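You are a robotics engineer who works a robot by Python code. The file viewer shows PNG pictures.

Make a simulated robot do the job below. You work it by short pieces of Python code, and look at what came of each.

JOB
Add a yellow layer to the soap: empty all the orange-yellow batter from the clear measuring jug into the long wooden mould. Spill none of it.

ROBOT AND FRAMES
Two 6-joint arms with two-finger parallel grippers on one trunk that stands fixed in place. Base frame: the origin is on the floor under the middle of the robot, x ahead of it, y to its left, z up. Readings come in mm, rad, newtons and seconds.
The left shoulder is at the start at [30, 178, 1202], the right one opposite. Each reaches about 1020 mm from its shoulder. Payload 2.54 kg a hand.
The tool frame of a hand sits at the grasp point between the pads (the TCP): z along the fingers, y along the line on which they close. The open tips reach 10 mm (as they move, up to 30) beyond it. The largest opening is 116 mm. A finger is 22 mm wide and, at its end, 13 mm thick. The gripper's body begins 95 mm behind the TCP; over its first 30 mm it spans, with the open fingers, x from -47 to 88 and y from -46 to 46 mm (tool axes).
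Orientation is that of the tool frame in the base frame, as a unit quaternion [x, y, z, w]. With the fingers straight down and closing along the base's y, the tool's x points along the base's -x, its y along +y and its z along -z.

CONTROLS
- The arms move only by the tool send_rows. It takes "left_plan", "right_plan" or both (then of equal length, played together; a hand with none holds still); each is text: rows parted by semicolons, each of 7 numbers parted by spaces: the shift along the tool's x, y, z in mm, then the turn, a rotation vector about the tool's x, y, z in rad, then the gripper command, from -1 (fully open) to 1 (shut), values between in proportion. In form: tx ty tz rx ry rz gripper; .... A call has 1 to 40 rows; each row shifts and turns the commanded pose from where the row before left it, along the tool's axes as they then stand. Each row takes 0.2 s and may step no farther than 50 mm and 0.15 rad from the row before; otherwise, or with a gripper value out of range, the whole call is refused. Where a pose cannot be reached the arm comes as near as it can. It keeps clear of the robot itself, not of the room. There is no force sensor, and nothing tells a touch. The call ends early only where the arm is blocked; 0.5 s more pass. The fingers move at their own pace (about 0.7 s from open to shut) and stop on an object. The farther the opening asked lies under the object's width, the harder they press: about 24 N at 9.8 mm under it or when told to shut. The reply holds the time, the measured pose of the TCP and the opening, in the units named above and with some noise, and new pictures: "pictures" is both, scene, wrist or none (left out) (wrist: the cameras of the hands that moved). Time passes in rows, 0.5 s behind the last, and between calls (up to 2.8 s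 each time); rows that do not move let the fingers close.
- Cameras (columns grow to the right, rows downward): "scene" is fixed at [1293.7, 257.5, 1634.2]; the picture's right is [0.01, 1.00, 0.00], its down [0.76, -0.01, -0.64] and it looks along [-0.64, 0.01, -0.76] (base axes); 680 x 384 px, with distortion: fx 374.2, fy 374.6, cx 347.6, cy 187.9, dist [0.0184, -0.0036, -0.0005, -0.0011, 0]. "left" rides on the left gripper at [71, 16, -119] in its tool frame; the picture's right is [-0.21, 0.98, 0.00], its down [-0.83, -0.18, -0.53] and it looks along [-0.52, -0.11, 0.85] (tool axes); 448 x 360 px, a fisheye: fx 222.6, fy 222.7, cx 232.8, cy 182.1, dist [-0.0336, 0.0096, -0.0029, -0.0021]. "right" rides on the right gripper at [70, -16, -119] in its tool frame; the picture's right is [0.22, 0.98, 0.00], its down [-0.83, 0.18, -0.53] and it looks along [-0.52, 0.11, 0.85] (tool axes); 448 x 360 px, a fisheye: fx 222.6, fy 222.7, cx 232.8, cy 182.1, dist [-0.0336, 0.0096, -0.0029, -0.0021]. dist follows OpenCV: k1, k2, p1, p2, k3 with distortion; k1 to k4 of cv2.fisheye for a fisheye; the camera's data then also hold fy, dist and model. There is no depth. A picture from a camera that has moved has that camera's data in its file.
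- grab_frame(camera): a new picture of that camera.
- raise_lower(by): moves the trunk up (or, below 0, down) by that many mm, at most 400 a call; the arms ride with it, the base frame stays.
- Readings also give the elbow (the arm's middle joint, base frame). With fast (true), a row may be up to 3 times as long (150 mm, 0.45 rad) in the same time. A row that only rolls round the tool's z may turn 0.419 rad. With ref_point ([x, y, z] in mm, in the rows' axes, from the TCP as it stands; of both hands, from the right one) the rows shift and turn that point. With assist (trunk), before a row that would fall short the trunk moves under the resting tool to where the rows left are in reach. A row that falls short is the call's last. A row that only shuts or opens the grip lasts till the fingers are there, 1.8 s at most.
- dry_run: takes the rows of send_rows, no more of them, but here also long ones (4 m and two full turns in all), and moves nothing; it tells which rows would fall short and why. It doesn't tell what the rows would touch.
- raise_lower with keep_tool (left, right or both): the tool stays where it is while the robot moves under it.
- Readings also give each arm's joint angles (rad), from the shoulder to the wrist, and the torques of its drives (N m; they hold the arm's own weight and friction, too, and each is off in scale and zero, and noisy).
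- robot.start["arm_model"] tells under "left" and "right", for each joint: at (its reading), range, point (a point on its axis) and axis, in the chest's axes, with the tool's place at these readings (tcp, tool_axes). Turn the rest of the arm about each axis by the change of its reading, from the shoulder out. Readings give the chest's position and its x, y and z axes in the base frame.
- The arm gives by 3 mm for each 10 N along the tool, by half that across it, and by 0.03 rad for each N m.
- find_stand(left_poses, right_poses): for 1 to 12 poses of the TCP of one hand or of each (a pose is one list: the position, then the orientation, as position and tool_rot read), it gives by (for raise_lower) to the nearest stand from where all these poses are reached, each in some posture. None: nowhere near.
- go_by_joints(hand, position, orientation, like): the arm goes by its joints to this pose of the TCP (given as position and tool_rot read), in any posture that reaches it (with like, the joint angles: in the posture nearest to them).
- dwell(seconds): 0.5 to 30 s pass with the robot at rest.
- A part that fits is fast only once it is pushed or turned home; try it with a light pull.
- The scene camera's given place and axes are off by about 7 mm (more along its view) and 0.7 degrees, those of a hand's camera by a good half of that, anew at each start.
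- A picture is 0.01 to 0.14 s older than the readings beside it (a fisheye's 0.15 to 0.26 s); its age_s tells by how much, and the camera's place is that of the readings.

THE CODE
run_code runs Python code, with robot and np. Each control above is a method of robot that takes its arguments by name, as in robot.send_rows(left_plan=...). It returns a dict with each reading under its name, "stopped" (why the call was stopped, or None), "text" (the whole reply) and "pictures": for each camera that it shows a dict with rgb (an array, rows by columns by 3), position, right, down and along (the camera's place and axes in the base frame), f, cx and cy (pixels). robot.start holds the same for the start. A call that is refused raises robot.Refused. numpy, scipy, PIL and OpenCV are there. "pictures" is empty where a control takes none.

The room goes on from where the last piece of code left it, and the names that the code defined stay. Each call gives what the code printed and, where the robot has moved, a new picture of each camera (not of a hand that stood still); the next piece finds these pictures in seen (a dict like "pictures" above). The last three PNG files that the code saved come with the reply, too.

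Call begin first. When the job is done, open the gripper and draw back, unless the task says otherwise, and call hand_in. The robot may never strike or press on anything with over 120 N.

Request:
begin()

```text
The code runs in /workdir/runs/start0.
t: 0.0
left_position: [350.1, 359.7, 1138.3]
left_tool_rot: [0.0, 1.0, 0.0, -0.001]
left_grip_width: 115.9
left_joint angles: [0.515, -0.038, 0.0, 2.121, 0.0, 1.569, -0.515]
left_joint torques: [1.28, -10.65, 0.86, -12.0, -0.02, 0.06, -0.04]
left_elbow: [17.5, 170.7, 1554.1]
right_position: [485.6, -57.3, 1120.0]
right_tool_rot: [0.0, 1.0, -0.001, 0.0]
right_grip_width: 116.1
right_joint angles: [-0.26, 0.269, 0.0, 2.138, 0.0, 1.569, 0.26]
right_joint torques: [-0.46, -18.92, -0.1, -16.54, 0.15, -0.43, 0.04]
right_elbow: [120.0, -156.1, 1544.8]
trunk travel left (down, up): [-250.0, 290.0]
chest position: [2.9, 1.0, 1200.7]
chest axes: [[1.0, 0.0004, -0.0021], [-0.0004, 1.0, -0.0007], [0.0021, 0.0007, 1.0]]
at 0 s; pictures: scene, right, left
```

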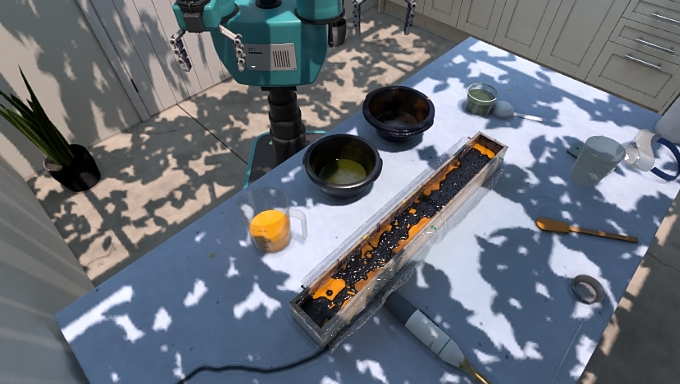

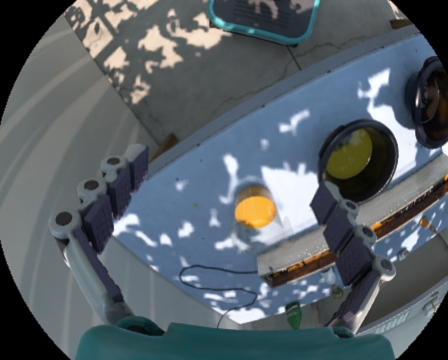

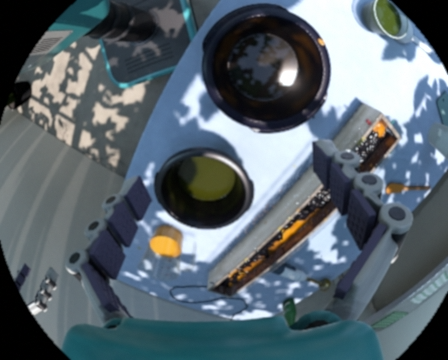

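```python
import cv2, json
from PIL import Image
s=robot.start
print(s.keys())
print(s['text'])
print(s['arm_model'])
for k,p in s['pictures'].items():
    print(k,{a:b for a,b in p.items() if a!='rgb'})
def save(img,name,scale=2,box=None):
    if box is not None:
        img=img[box[1]:box[3],box[0]:box[2]]
    Image.fromarray(cv2.resize(img,None,fx=scale,fy=scale,interpolation=cv2.INTER_CUBIC)).save(name)
P=s['pictures']
save(P['scene']['rgb'],'a.png',2.5)
save(P['scene']['rgb'],'b.png',7,(220,160,380,290))
save(P['right']['rgb'],'c.png',3)
```

```text
dict_keys(['stopped', 'text', 't', 'left_position', 'left_tool_rot', 'left_grip_width', 'left_joint angles', 'left_joint torques', 'left_elbow', 'right_position', 'right_tool_rot', 'right_grip_width', 'right_joint angles', 'right_joint torques', 'right_elbow', 'trunk travel left (down, up)', 'chest position', 'chest axes', 'pictures', 'arm_model'])
t: 0.0
left_position: [350.1, 359.7, 1138.3]
left_tool_rot: [0.0, 1.0, 0.0, -0.001]
left_grip_width: 115.9
left_joint angles: [0.515, -0.038, 0.0, 2.121, 0.0, 1.569, -0.515]
left_joint torques: [1.28, -10.65, 0.86, -12.0, -0.02, 0.06, -0.04]
left_elbow: [17.5, 170.7, 1554.1]
right_position: [485.6, -57.3, 1120.0]
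right_tool_rot: [0.0, 1.0, -0.001, 0.0]
right_grip_width: 116.1
right_joint angles: [-0.26, 0.269, 0.0, 2.138, 0.0, 1.569, 0.26]
right_joint torques: [-0.46, -18.92, -0.1, -16.54, 0.15, -0.43, 0.04]
right_elbow: [120.0, -156.1, 1544.8]
trunk travel left (down, up): [-250.0, 290.0]
chest position: [2.9, 1.0, 1200.7]
chest axes: [[1.0, 0.0004, -0.0021], [-0.0004, 1.0, -0.0007], [0.0021, 0.0007, 1.0]]
{'left': {'at': [0.51505, -0.03875, 0.0, 2.11988, 0.00035, 1.56975, -0.5147], 'range': [[-2.25147, 2.25147], [-0.90757, 1.46608], [0.0, 0.0], [0.48869, 2.9147], [-2.86234, 2.86234], [-2.00713, 2.00713], [-3.00197, 3.00197]], 'point': [[27.8, 177.4, -162.3], [27.5, 177.3, 1.5], [23.7, 175.2, 107.5], [14.9, 170.3, 354.8], [257.5, 307.6, 185.0], [344.5, 356.8, 185.3], [344.7, 356.9, 120.3]], 'axis': [[-0.0021, -0.0007, 1.0], [0.0, 0.0, 0.0], [0.0, 0.0, 0.0], [0.0, 0.0, 0.0], [-0.8702, -0.4926, -0.0021], [-0.4926, 0.8702, -0.0008], [-0.0032, -0.0009, 1.0]], 'slides': [False, False, False, False, False, False, False], 'tcp': [345.3, 357.0, -59.7], 'tool_axes': [[-1.0, -0.0004, -0.0032], [-0.0004, 1.0, 0.0009], [0.0032, 0.0009, -1.0]]}, 'right': {'at': [-0.26093, 0.26878, 0.0, 2.13803, -0.00035, 1.5694, 0.26058], 'range': [[-2.25147, 2.25147], [-0.90757, 1.46608], [0.0, 0.0], [0.48869, 2.9147], [-2.86234, 2.86234], [-2.00713, 2.00713], [-3.00197, 3.00197]], 'point': [[27.8, -178.9, -162.5], [27.5, -179.0, 1.2], [54.5, -171.8, 103.6], [117.5, -155.0, 342.4], [383.9, -83.9, 167.6], [480.5, -58.1, 167.8], [480.7, -58.0, 102.8]], 'axis': [[0.0021, 0.0007, -1.0], [0.0, 0.0, 0.0], [0.0, 0.0, 0.0], [0.0, 0.0, 0.0], [0.9662, 0.258, 0.0022], [-0.258, 0.9662, -0.0002], [0.0035, 0.0007, -1.0]], 'slides': [False, False, False, False, False, False, False], 'tcp': [481.3, -57.9, -77.2], 'tool_axes':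 [[-1.0, -0.0004, -0.0035], [-0.0004, 1.0, 0.0007], [0.0035, 0.0007, -1.0]]}}
scene {'position': array([1293.7,  257.5, 1634.2]), 'right': array([0.0113, 0.9999, 0.    ]), 'down': array([ 0.7648, -0.0087, -0.6442]), 'along': array([-0.6441,  0.0073, -0.7649]), 'f': 374.2, 'cx': 347.6, 'cy': 187.9, 'fy': 374.6, 'dist': array([ 0.0184, -0.0036, -0.0005, -0.0011,  0.    ]), 'model': 'radial', 'age_s': 0.05}
right {'position': array([ 415.2,  -70. , 1239.4]), 'right': array([-2.167e-01,  9.762e-01, -4.000e-04]), 'down': array([0.8255, 0.1834, 0.5338]), 'along': array([ 0.5212,  0.1153, -0.8457]), 'f': 222.6, 'cx': 232.8, 'cy': 182.1, 'fy': 222.7, 'dist': array([-0.0336,  0.0096, -0.0029, -0.0021]), 'model': 'fisheye', 'age_s': 0.207}
left {'position': array([ 280.6,  373.9, 1256.6]), 'right': array([2.142e-01, 9.768e-01, 4.000e-04]), 'down': array([ 0.8267, -0.1815,  0.5326]), 'along': array([ 0.5203, -0.1138, -0.8464]), 'f': 222.6, 'cx': 232.8, 'cy': 182.1, 'fy': 222.7, 'dist': array([-0.0336,  0.0096, -0.0029, -0.0021]), 'model': 'fisheye', 'age_s': 0.229}
at 0 s; pictures: a.png, b.png, c.png
```

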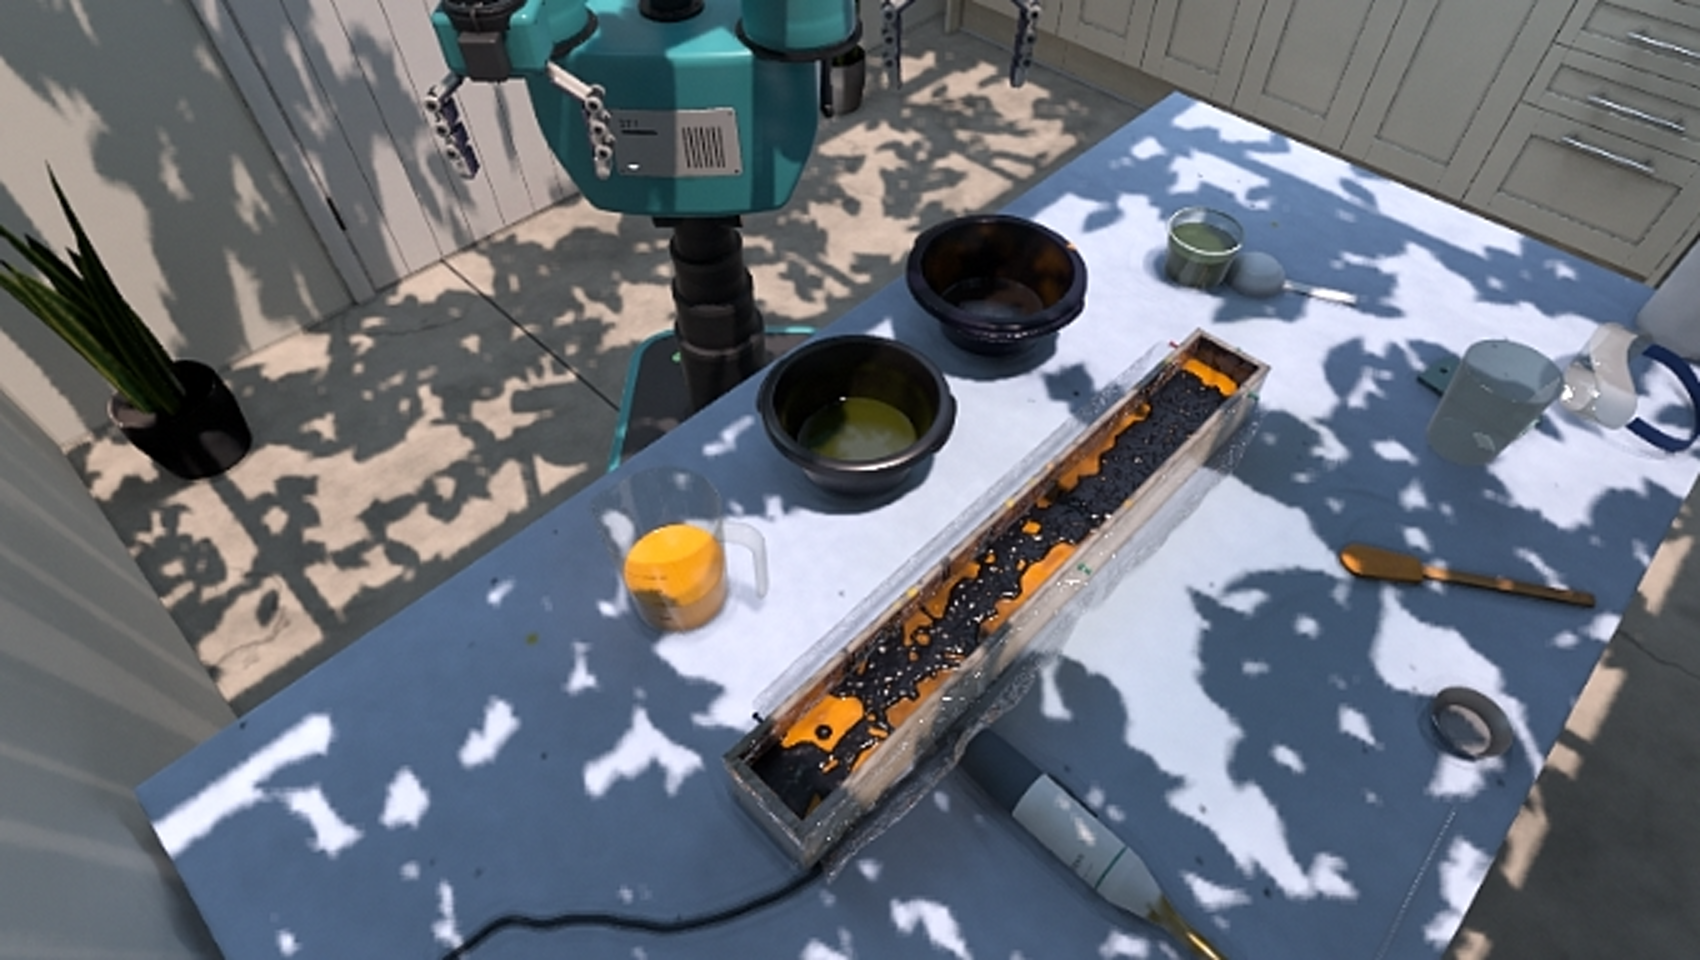

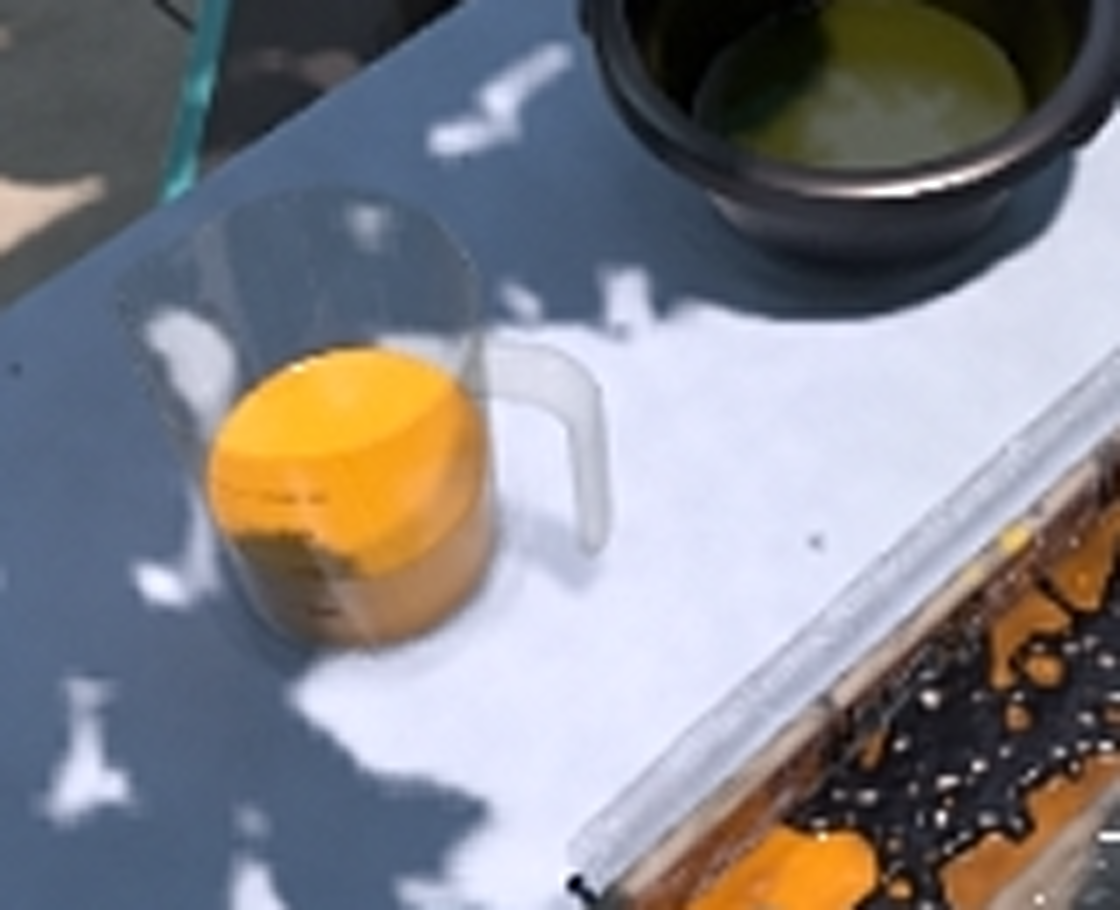

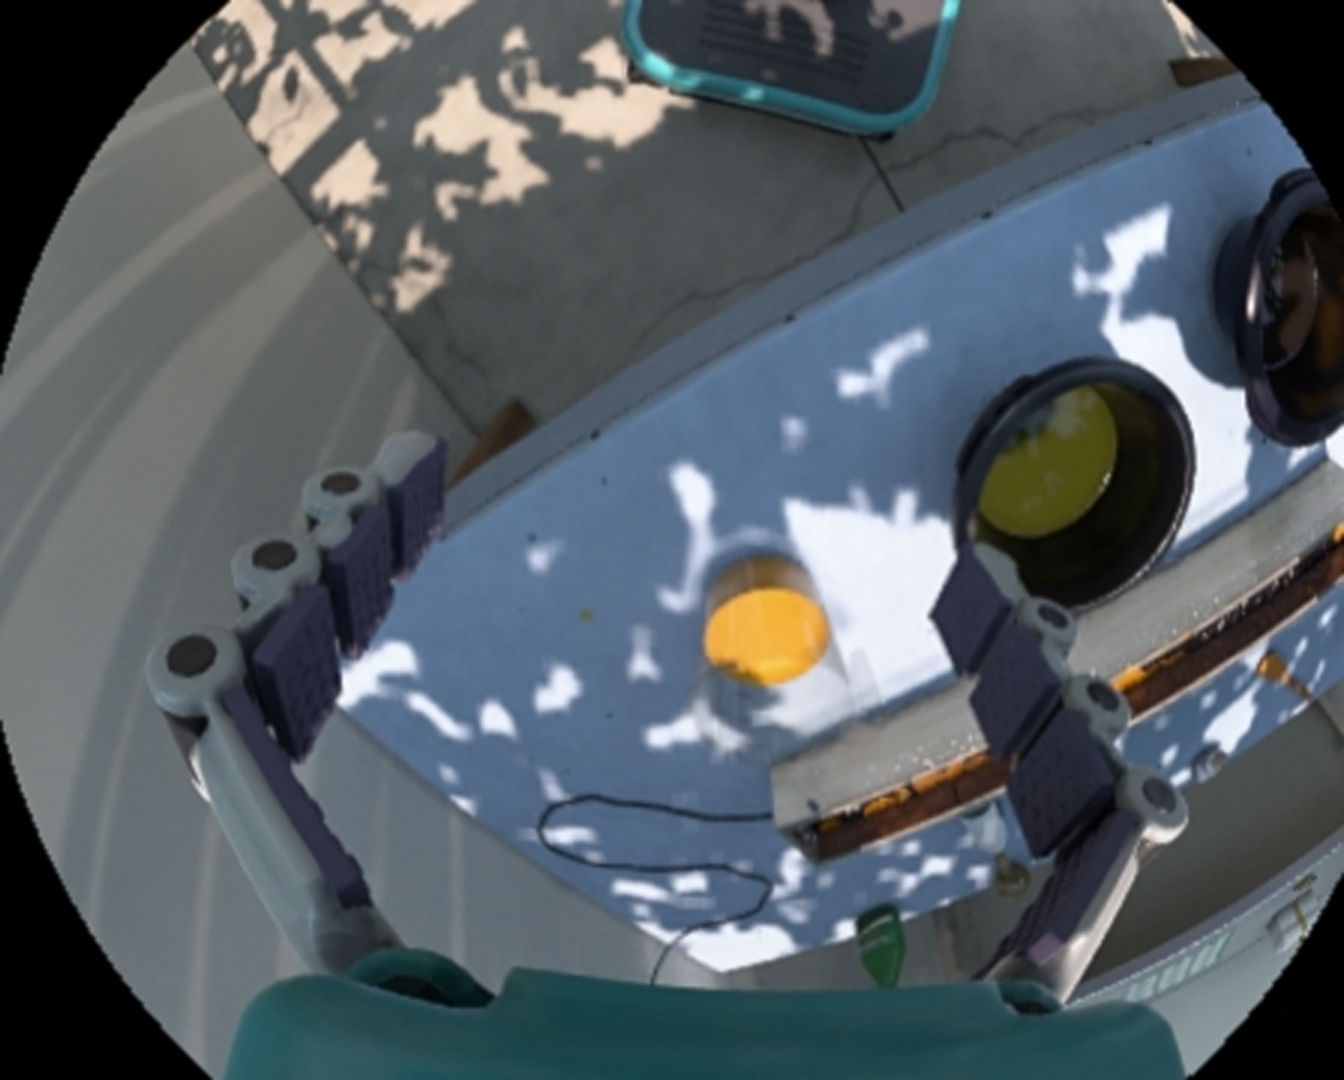

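```python
from scipy.spatial.transform import Rotation as R
from scipy.optimize import least_squares
np.set_printoptions(precision=3,suppress=True)
def KK(p): return np.array([[p['f'],0,p['cx']],[0,p['fy'],p['cy']],[0,0,1.]])
def CR(p):
    M=np.stack([p['right'],p['down'],p['along']],1); u,_,v=np.linalg.svd(M); return u@v
def ray(p,uv):
    a=np.array([[uv]],float)
    if p['model']=='fisheye': n=cv2.fisheye.undistortPoints(a,KK(p),np.array(p['dist'],float))[0,0]
    else: n=cv2.undistortPoints(a,KK(p),np.array(p['dist'],float))[0,0]
    d=CR(p)@np.array([n[0],n[1],1]); return np.array(p['position'],float),d/np.linalg.norm(d)
def proj(p,X):
    X=np.atleast_2d(np.array(X,float)); c=(X-p['position'])@CR(p)
    if p['model']=='fisheye':
        r=np.hypot(c[:,0],c[:,1])+1e-9; th=np.arctan2(r,c[:,2]); k=p['dist']
        td=th*(1+k[0]*th**2+k[1]*th**4+k[2]*th**6+k[3]*th**8)
        return np.stack([p['f']*td*c[:,0]/r+p['cx'],p['fy']*td*c[:,1]/r+p['cy']],1)
    return cv2.projectPoints(c.reshape(-1,1,3),np.zeros(3),np.zeros(3),KK(p),np.array(p['dist'],float))[0][:,0]
def tri(*obs):
    A=np.zeros((3,3));b=np.zeros(3);rs=[]
    for p,uv in obs:
        o,d=ray(p,uv);M=np.eye(3)-np.outer(d,d);A+=M;b+=M@o;rs.append((o,M))
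    X=np.linalg.solve(A,b)
    return X,[round(float(np.linalg.norm(M@(X-o))),1) for o,M in rs]
def onz(p,uv,z):
    o,d=ray(p,uv); return o+d*(z-o[2])/d[2]
def px(u,v,s,box=(0,0)): return ((u+.5)/s-.5+box[0],(v+.5)/s-.5+box[1])
S0=P['scene'];R0=P['right'];L0=P['left']
print('corner',tri((S0,px(135,791,2.5)),(R0,px(338,707,3))))
print('spot',tri((S0,px(532,638,2.5)),(R0,px(586,615,3))))
print('blob',tri((S0,px(500,590,2.5)),(R0,px(541,554,3))))
print('batter',tri((S0,px(348,465,7,(220,160))),(R0,px(767,637,3)),(L0,(164,246))))
print('mould near',tri((S0,px(724,757,2.5)),(R0,px(778,828,3))))
print('mould near2',tri((S0,px(806,828,2.5)),(R0,px(817,862,3))))
save(L0['rgb'],'a.png',3)
```

```text
corner (array([ 968.104, -361.315,  814.566]), [18.7, 18.7])
spot (array([793.418, -89.252, 774.154]), [0.8, 0.8])
blob (array([ 735.538, -135.206,  776.816]), [0.5, 0.5])
batter (array([737.321,  58.309, 821.589]), [1.0, 6.3, 6.2])
mould near (array([961.472, 134.47 , 858.266]), [1.5, 1.5])
mould near2 (array([1023.957,  203.865,  857.976]), [5.0, 5.0])
at 0 s; pictures: a.png
```

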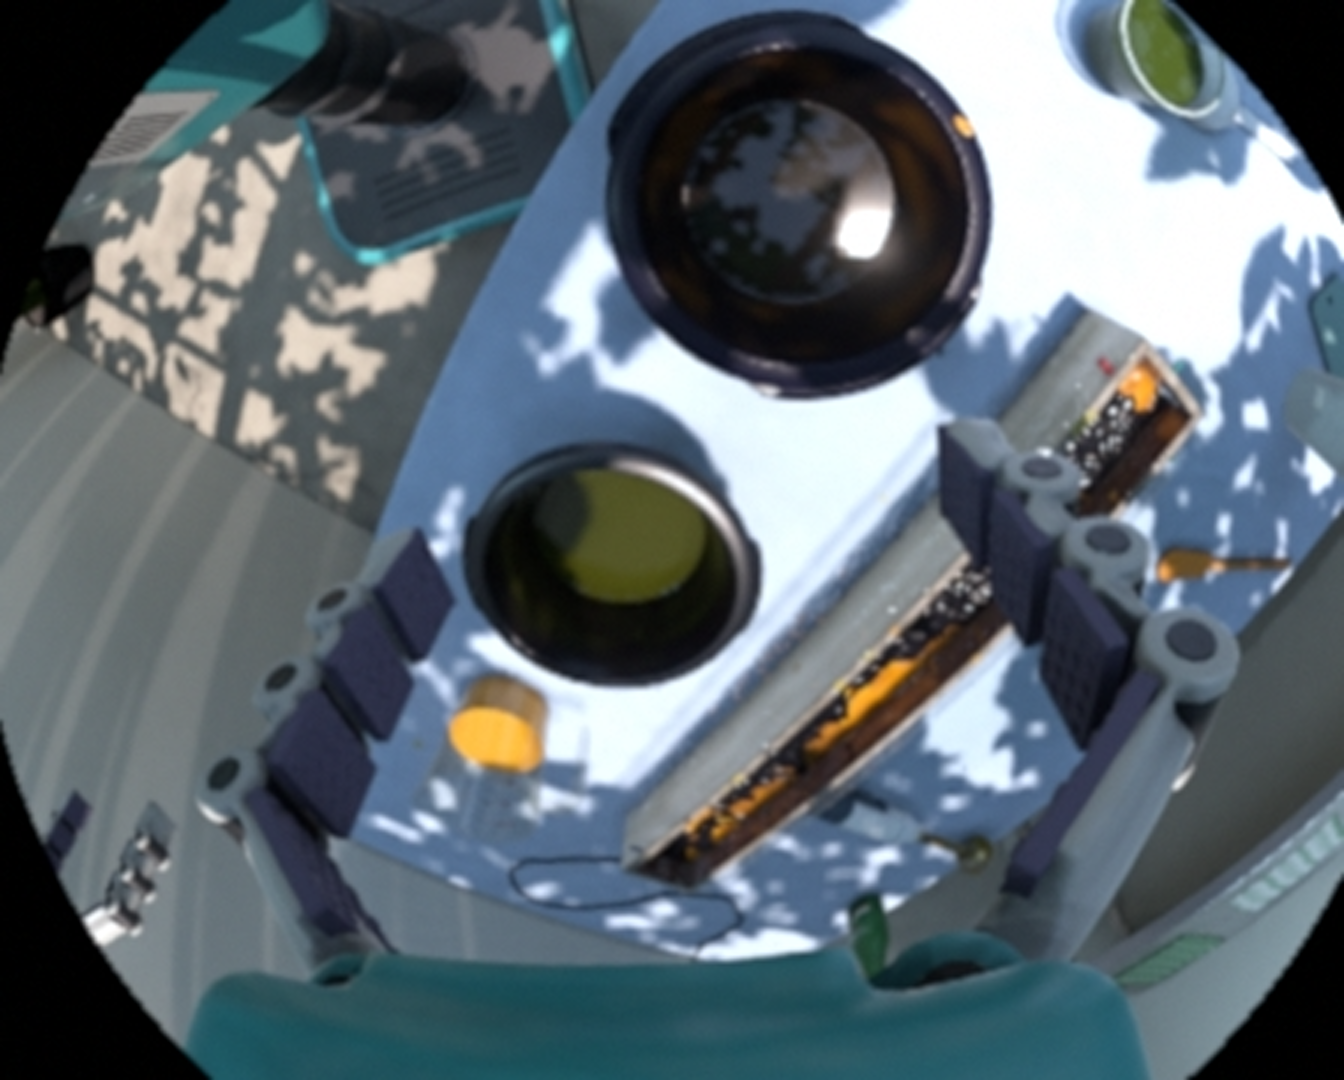

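```python
print('mould far1',tri((S0,px(1198,328,2.5)),(L0,px(1147,343,3))))
print('mould far2',tri((S0,px(1271,368,2.5)),(L0,px(1204,410,3))))
print('mould near',tri((S0,px(724,757,2.5)),(L0,px(622,864,3))))
print('mould near2',tri((S0,px(806,828,2.5)),(L0,px(692,888,3))))
print('bowl spot',tri((S0,px(1071,246,2.5)),(L0,px(964,125,3))))
def topview(p,z,x0=250,x1=1200,y0=-400,y1=900,s=1.0,grid=100):
    # image: up = +x , left = +y
    xs=np.arange(x1,x0,-1/s);ys=np.arange(y1,y0,-1/s)
    Y,X=np.meshgrid(ys,xs)
    uv=proj(p,np.stack([X.ravel(),Y.ravel(),np.full(X.size,z)],1)).astype(np.float32).reshape(X.shape+(2,))
    im=cv2.remap(np.ascontiguousarray(p['rgb']),uv[...,0],uv[...,1],cv2.INTER_CUBIC)
    if grid:
        for x in range(int(np.ceil(x0/grid)*grid),int(x1),grid):
            r=int((x1-x)*s);cv2.line(im,(0,r),(im.shape[1],r),(0,255,0),1);cv2.putText(im,str(x),(2,r-2),0,.45,(255,0,0),1)
        for y in range(int(np.ceil(y0/grid)*grid),int(y1),grid):
            c=int((y1-y)*s);cv2.line(im,(c,0),(c,im.shape[0]),(0,255,0),1);cv2.putText(im,str(y),(c+2,12),0,.45,(255,0,0),1)
    return im
Image.fromarray(topview(S0,775)).save('a.png')
Image.fromarray(topview(S0,858)).save('b.png')
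```

```text
mould far1 (array([423.331, 668.665, 864.755]), [2.5, 2.5])
mould far2 (array([487.189, 742.261, 856.744]), [3.0, 3.0])
mould near (array([953.503, 132.436, 841.521]), [0.9, 0.9])
mould near2 (array([1018.028,  205.416,  848.   ]), [2.4, 2.4])
bowl spot (array([269.692, 533.63 , 874.849]), [2.5, 2.5])
at 0 s; pictures: a.png, b.png
```

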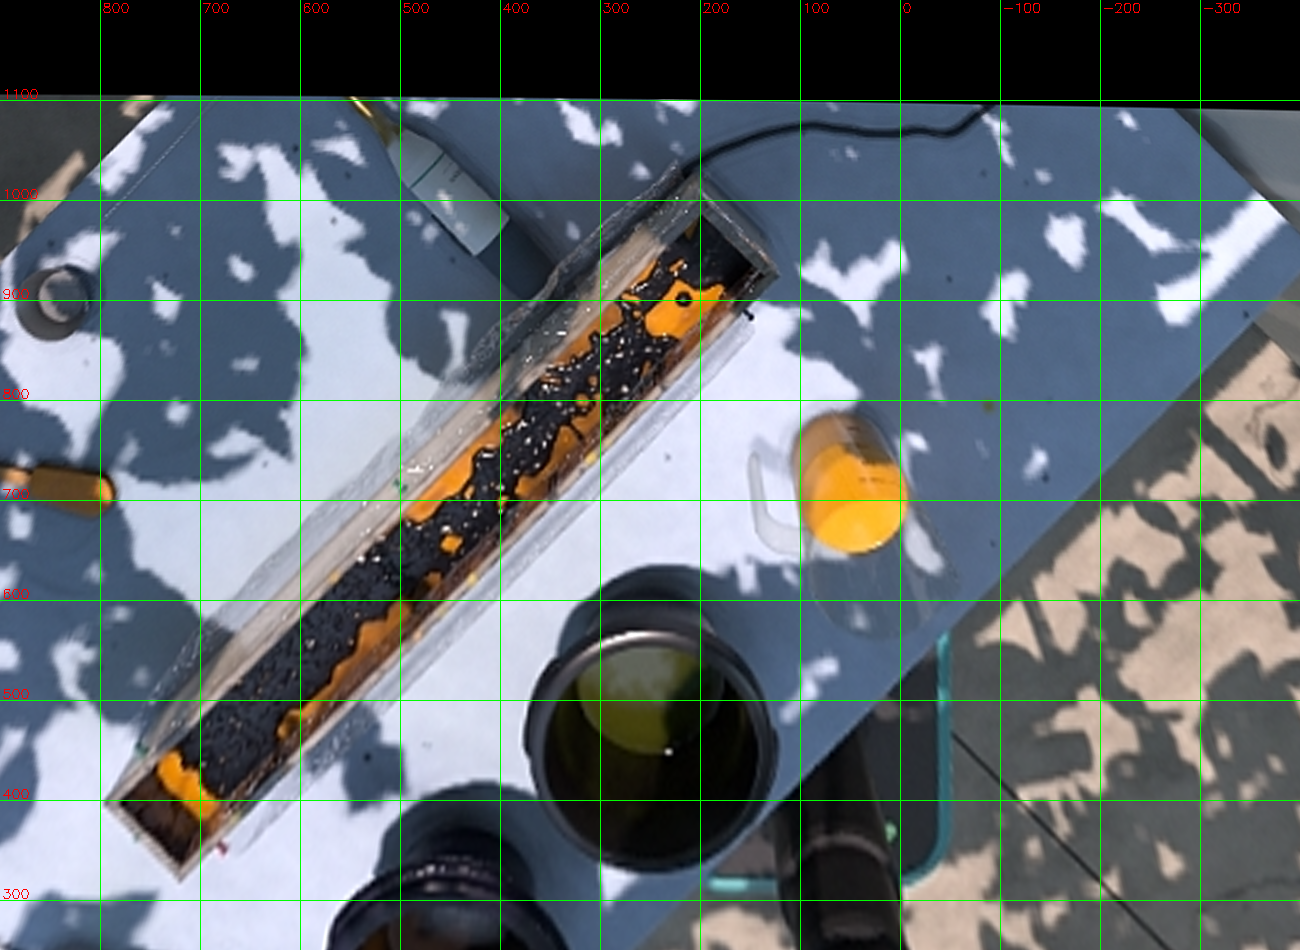

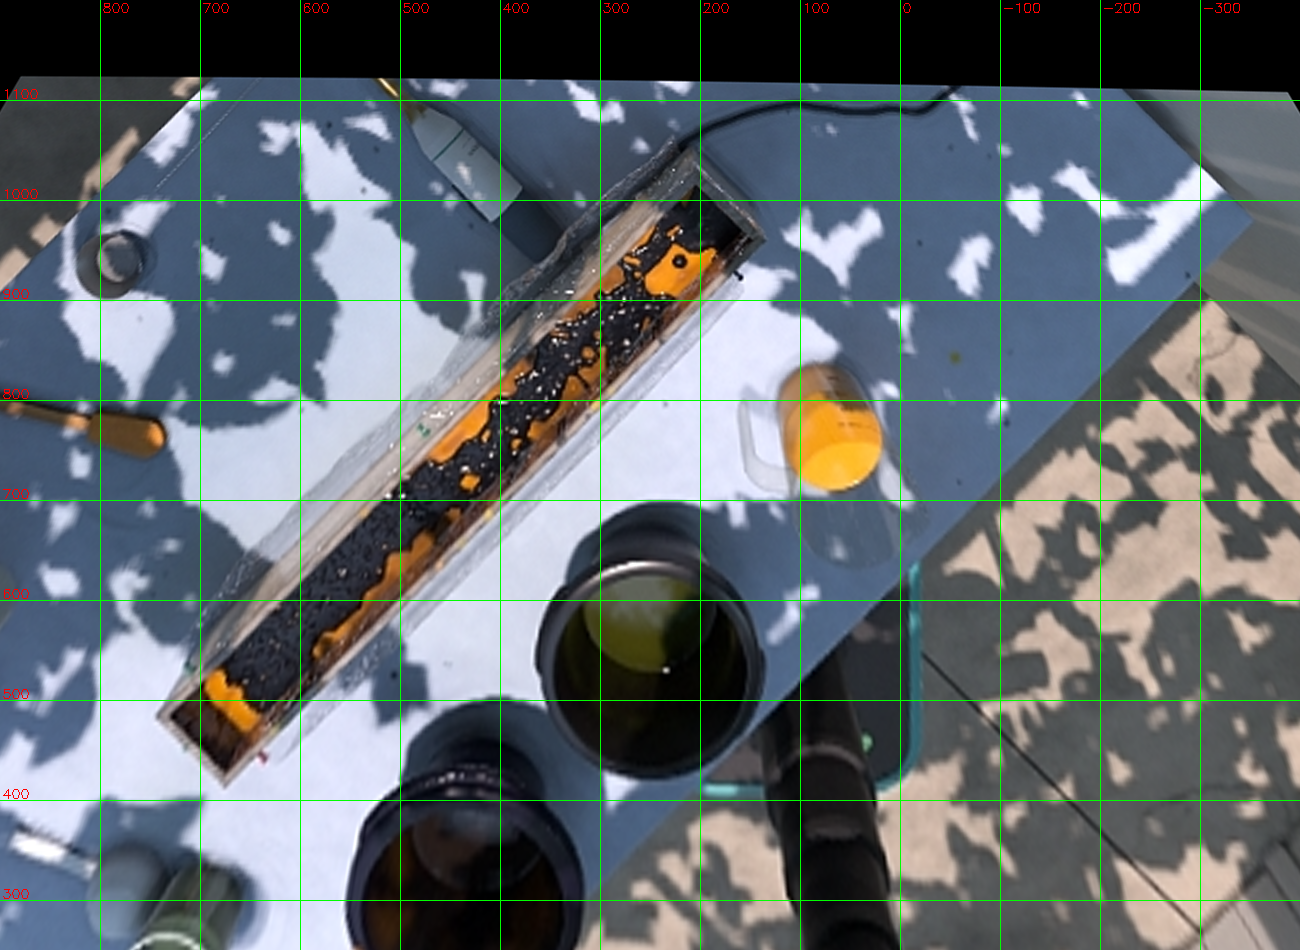

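```python
ST=dict(s)
GR={'left':-1.0,'right':-1.0}
def upd(r):
    for k,v in r.items():
        if k not in('pictures',): ST[k]=v
    return r
def pose(h): return np.array(ST[h+'_position'],float),R.from_quat(ST[h+'_tool_rot'])
def rows_from(p0,r0,poses,g):
    out=[]
    for i,(p,r) in enumerate(poses):
        d=r0.inv().apply(p-p0); w=(r0.inv()*r).as_rotvec()
        gg=g[i] if hasattr(g,'__len__') else g
        out.append('%.3f %.3f %.3f %.5f %.5f %.5f %.3f'%(*d,*w,gg)); p0,r0=p,r
    return out
def line(p0,r0,p1,r1,v=25,w=0.1,ease=True):
    p1=np.array(p1,float);rv=(r0.inv()*r1).as_rotvec()
    n=max(np.linalg.norm(p1-p0)/v,np.linalg.norm(rv)/w,1)
    if ease: n*=1.5
    n=int(np.ceil(n)); t=np.arange(1,n+1)/n
    if ease: t=3*t**2-2*t**3
    return [(p0+(p1-p0)*a,r0*R.from_rotvec(rv*a)) for a in t]
def play(h,poses,g=None,pictures='none',start=None):
    if g is None: g=GR[h]
    p0,r0=pose(h) if start is None else start
    rows=rows_from(p0,r0,poses,g)
    for i in range(0,len(rows),40):
        r=upd(robot.send_rows(**{h+'_plan':';'.join(rows[i:i+40]),'pictures':pictures}))
        if r['stopped']:
            print('STOPPED',r['stopped']);print(r['text']);break
    GR[h]=g[-1] if hasattr(g,'__len__') else g
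    return r
def move(h,p,r=None,v=40,w=0.13,g=None,pictures='none',ease=True):
    p0,r0=pose(h)
    if r is None: r=r0
    res=play(h,line(p0,r0,p,r,v,w,ease),g,pictures)
    p1,r1=pose(h)
    print(h,'at',p1,'err',p1-np.array(p),'rot err %.3f'%(r1.inv()*r).magnitude(),'grip',ST[h+'_grip_width'],'q',ST[h+'_joint angles'],'t',ST['t'])
    return res
def frame(az,el,roll=0):
    # tool z points at azimuth az (deg), el deg below the horizontal; tool x ... camera side: roll=0 has camera below/behind, 180 on top
    a,e=np.radians([az,el]); z=np.array([np.cos(a)*np.cos(e),np.sin(a)*np.cos(e),-np.sin(e)])
    y=np.array([-np.sin(a),np.cos(a),0]); x=np.cross(y,z)
    return R.from_matrix(np.stack([x,y,z],1))*R.from_euler('z',roll,degrees=True)
print(frame(0,90).as_quat())
print(robot.dry_run(right_plan=';'.join(rows_from(*pose('right'),[(np.array([690,40,1010.]),frame(0,90))],-1)))['text'])
r=move('right',[700,40,1030],frame(0,90),pictures='both')
print(r['text'])
R1=r['pictures']['right']; save(R1['rgb'],'a.png',3)
```

```text
[0. 1. 0. 0.]
every row is in reach
right at [ 700.4   40.9 1031.8] err [0.4 0.9 1.8] rot err 0.003 grip 116.1 q [-0.316, 0.99, 0.0, 1.936, -0.002, 1.569, 0.316] t 3.4
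t: 3.4
left_position: [350.3, 359.8, 1138.5]
left_tool_rot: [0.0, 1.0, -0.001, -0.001]
left_grip_width: 115.9
left_joint angles: [0.517, -0.042, 0.0, 2.117, 0.0, 1.571, -0.515]
left_joint torques: [1.13, -10.42, 0.58, -11.98, -0.1, 0.14, 0.02]
left_elbow: [17.3, 169.7, 1555.5]
right_position: [700.4, 40.9, 1031.8]
right_tool_rot: [0.0, 1.0, -0.001, -0.001]
right_grip_width: 116.1
right_joint angles: [-0.316, 0.99, 0.0, 1.936, -0.002, 1.569, 0.316]
right_joint torques: [0.13, -32.97, 0.2, -18.03, 0.14, -0.52, 0.06]
right_elbow: [310.4, -87.0, 1394.6]
right joints allow a turn about the tool's z of: [2.618, -3.316]
trunk travel left (down, up): [-250.0, 290.0]
chest position: [2.6, 0.3, 1201.0]
chest axes: [[1.0, 0.0, -0.0028], [0.0, 1.0, -0.001], [0.0028, 0.001, 1.0]]
at 3 s; pictures: scene, right, a.png
```

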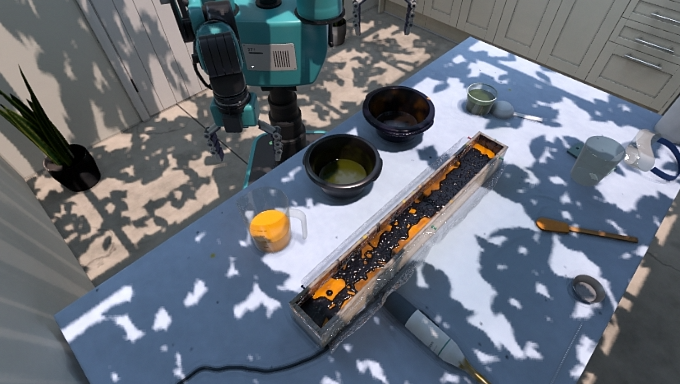

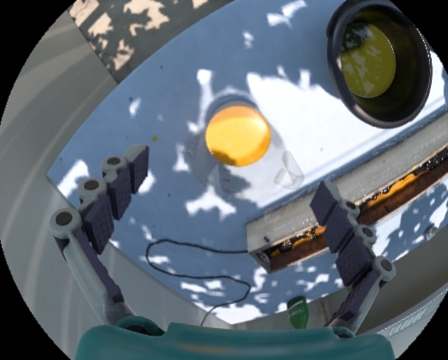

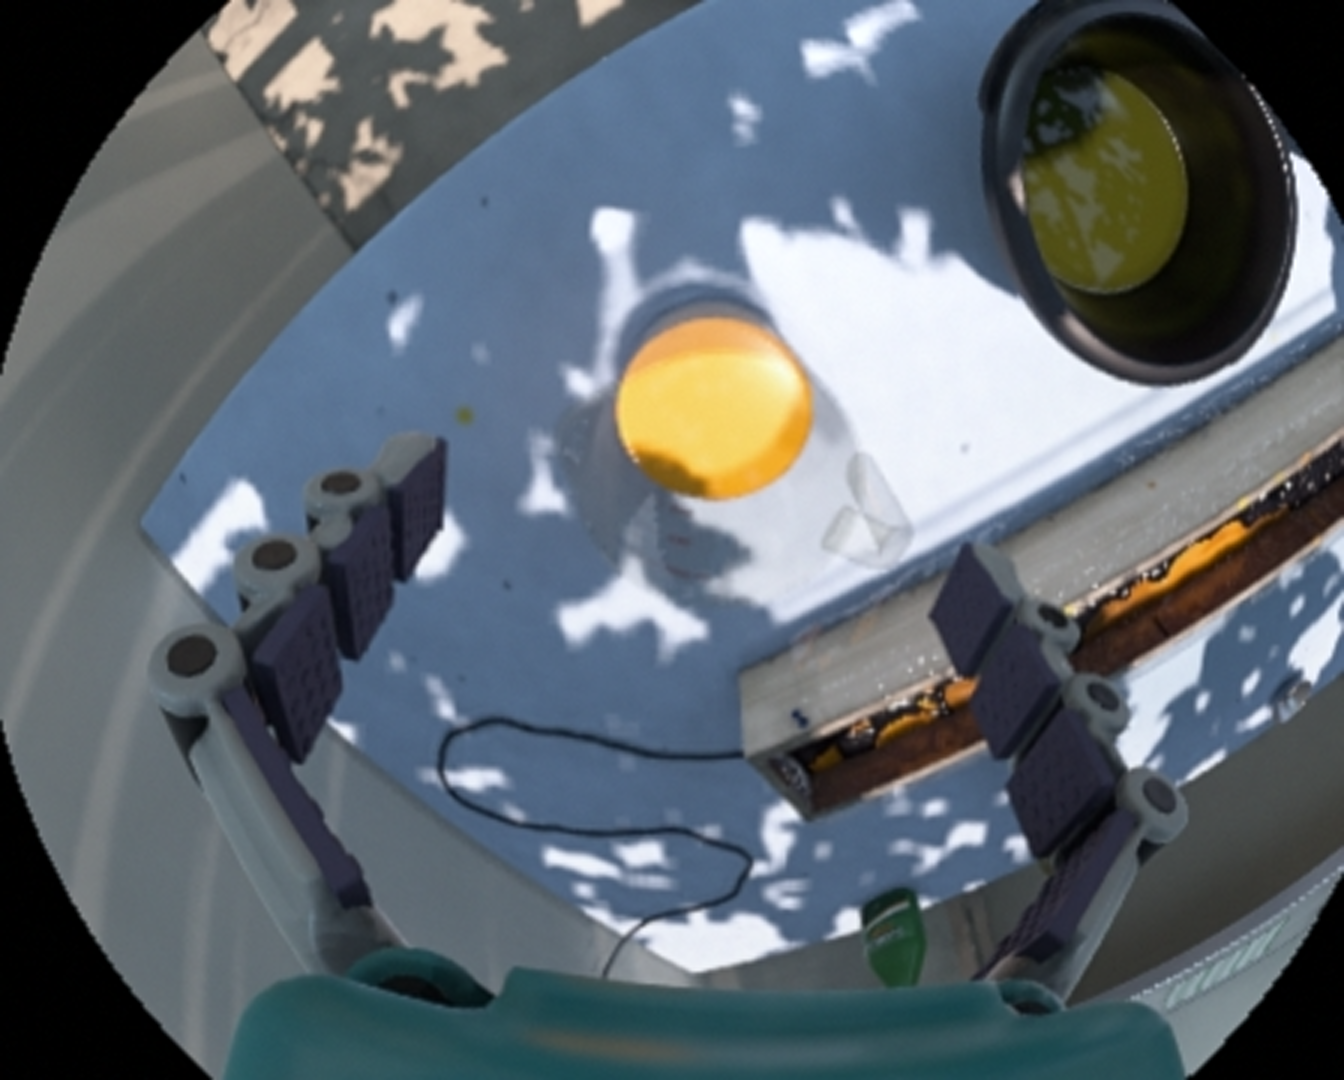

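```python
def avg(cam,n=4):
    ps=[upd(robot.grab_frame(camera=cam))['pictures'][cam] for _ in range(n)]
    p=dict(ps[0]); p['rgb']=np.clip(np.mean([q['rgb'].astype(float) for q in ps],0),0,255).astype(np.uint8)
    for k in('position','right','down','along'): p[k]=np.mean([q[k] for q in ps],0)
    return p
def enh(img,clip=3):
    lab=cv2.cvtColor(np.ascontiguousarray(img),cv2.COLOR_RGB2LAB); lab[...,0]=cv2.createCLAHE(clip,(4,4)).apply(lab[...,0]); return cv2.cvtColor(lab,cv2.COLOR_LAB2RGB)
R1=avg('right',3); S1=avg('scene',3)
print(ST['t'])
save(enh(R1['rgb'][80:220,170:320]),'a.png',7)
save(enh(S1['rgb'][175:265,225:320]),'b.png',11)
```

```text
3.4
at 3 s; pictures: a.png, b.png
```

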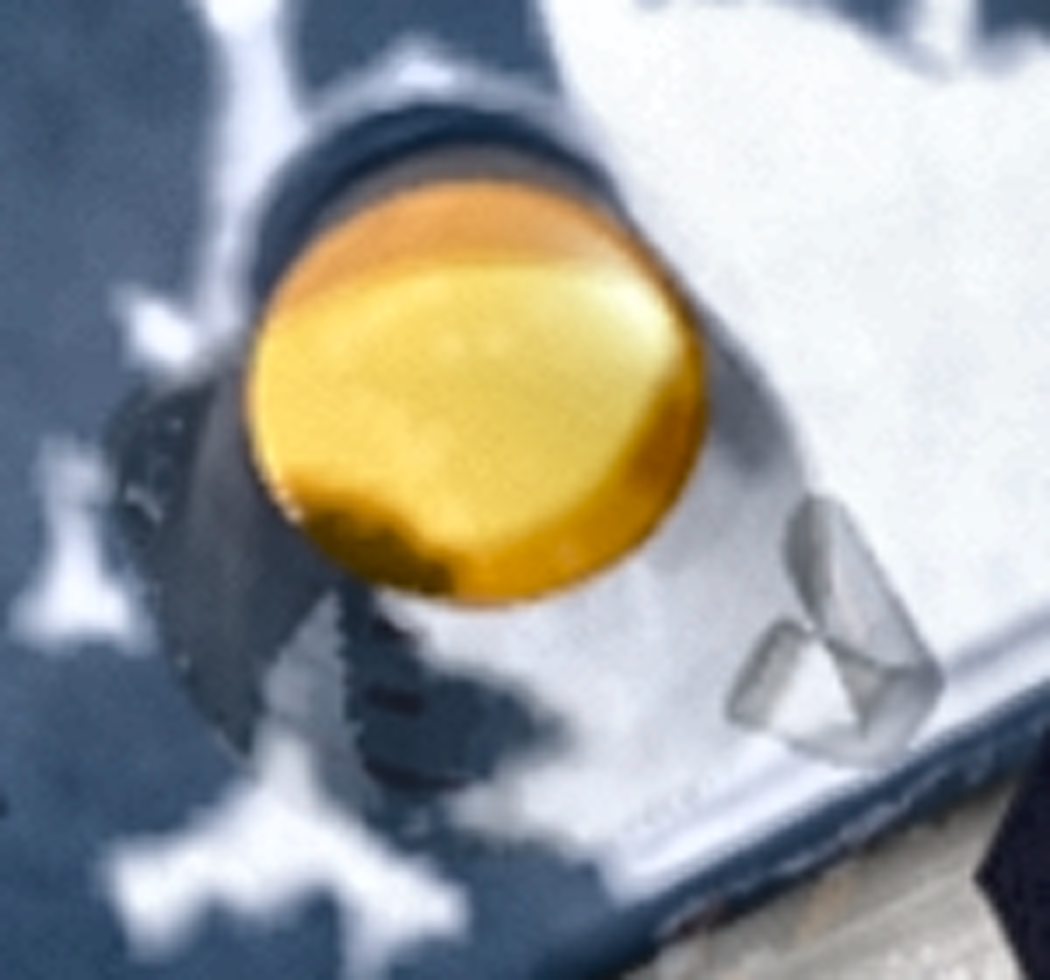

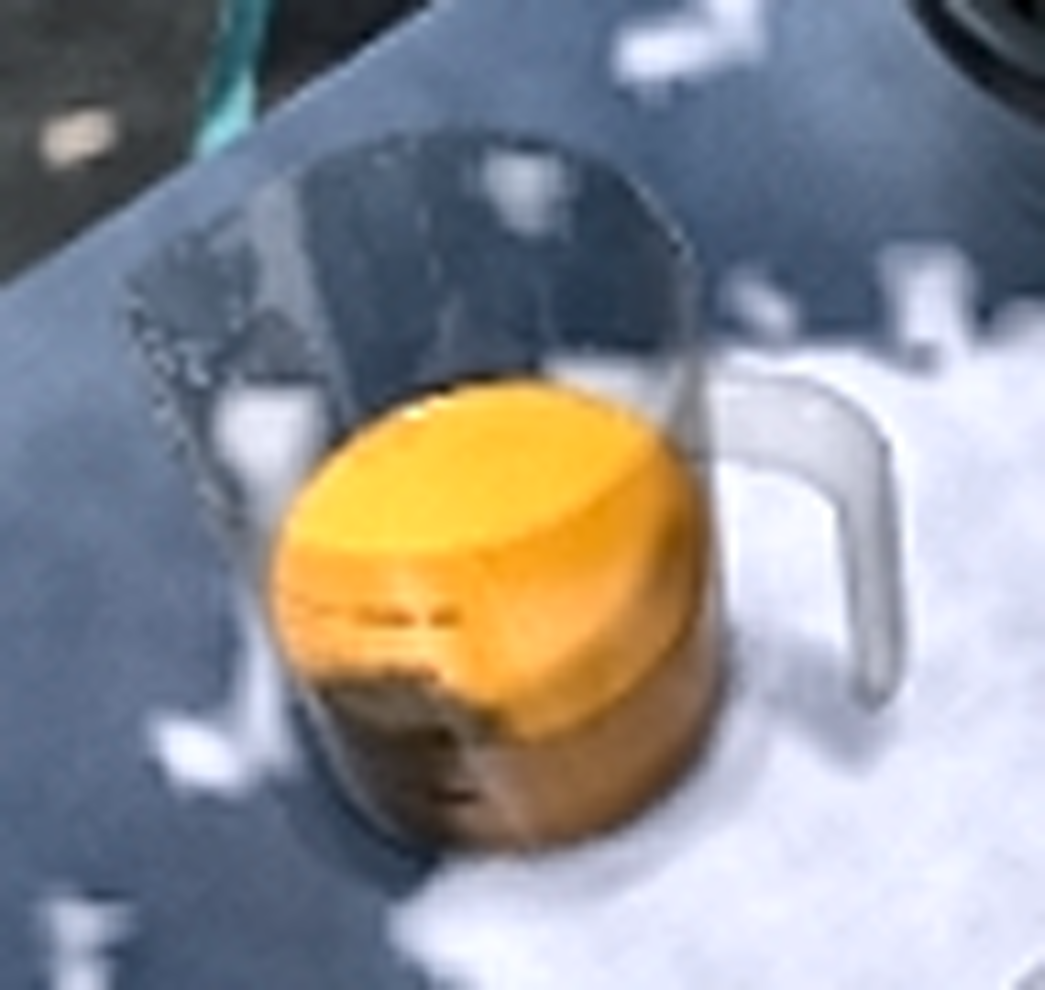

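```python
def fitcirc(obs,x0):
    def f(x):
        out=[]
        for p,uv in obs:
            X=onz(p,uv,x[2]); out.append(np.hypot(X[0]-x[0],X[1]-x[1])-x[3])
        return out
    r=least_squares(f,x0); return r.x,np.round(r.fun,1)
oR=lambda L:[(R1,px(u,v,7,(170,80))) for u,v in L]
oS=lambda L:[(S1,px(u,v,11,(225,175))) for u,v in L]
print(fitcirc(oR([(248,390),(300,252),(380,198),(480,181),(580,205),(660,280),(706,400),(680,495),(600,572),(490,604),(380,585),(290,510)])+oS([(272,570),(310,480),(400,412),(520,380),(620,405),(690,480),(700,540),(660,650),(560,730),(320,680)]),[737,58,820,50]))
print(fitcirc(oR([(480,258),(380,272),(280,320),(600,262),(720,330),(800,460),(700,790),(245,755),(185,665)])+oS([(300,165),(460,127),(600,160),(685,240),(700,320),(650,440),(560,505),(400,552),(280,545)]),[737,58,920,50]))
print('spout',tri(*oR([(105,450)]),*oS([(122,295)])))
print('handle bottom',tri(*oR([(815,520)]),*oS([(878,700)])))
print('handle corner',tri(*oR([(905,725)]),*oS([(875,440)])))
print('handle root',tri(*oR([(755,670)]),*oS([(705,400)])))
print('spot',tri((S1,px(532,638,2.5)),(R1,px(464,415,3)),(R0,px(586,615,3))))
print('corner',tri((S1,px(135,791,2.5)),(R1,px(140,523,3))))
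print('mould c',tri((S1,px(724,757,2.5)),(R1,px(744,757,3))),tri((S1,px(806,828,2.5)),(R1,px(809,820,3))))
```

```text
(array([742.702,  60.092, 833.327,  49.904]), array([ 0.9,  1.5,  0.6, -0.6, -1.3, -3.2, -1.2, -0.6, -0.6, -0.4,  0.2,
       -0.1, -0.7, -0.2, -0.2,  2. ,  1.8,  1. ,  0.2,  0.9,  2.8, -2.7]))
(array([742.671,  61.326, 919.301,  57.695]), array([-1.3, -0.4,  0.3, -0.1, -1.4, -4. , -2. , -1.3, -1.3,  1.9,  1.5,
        1.2,  1.9,  1.6,  1.5, -0.4, -0.1,  2.4]))
spout (array([731.683,  -6.754, 919.949]), [0.1, 0.1])
handle bottom (array([764.318, 150.872, 803.972]), [0.0, 0.0])
handle corner (array([762.007, 153.818, 900.704]), [5.4, 5.4])
handle root (array([754.076, 117.191, 906.551]), [4.5, 4.5])
spot (array([794.294, -88.594, 774.587]), [0.8, 1.5, 1.6])
corner (array([ 946.525, -420.975,  768.263]), [0.3, 0.3])
mould c (array([962.227, 133.218, 859.177]), [3.0, 3.0]) (array([1025.195,  203.879,  861.458]), [5.2, 5.2])
at 3 s; pictures: none, as the robot has not moved
```

```python
r=move('left',[680,450,1060],frame(0,90))
L1=avg('left',2); save(L1['rgb'],'a.png',3)
Image.fromarray(topview(L1,858,x0=350,x1=1100,y0=-50,y1=800,s=1.4)).save('b.png')
```

```text
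left at [ 678.7  448.9 1060.7] err [-1.3 -1.1  0.7] rot err 0.003 grip 115.9 q [0.394, 0.942, 0.0, 1.878, 0.0, 1.569, -0.394] t 7.4
at 7 s; pictures: scene, left, a.png, b.png
```

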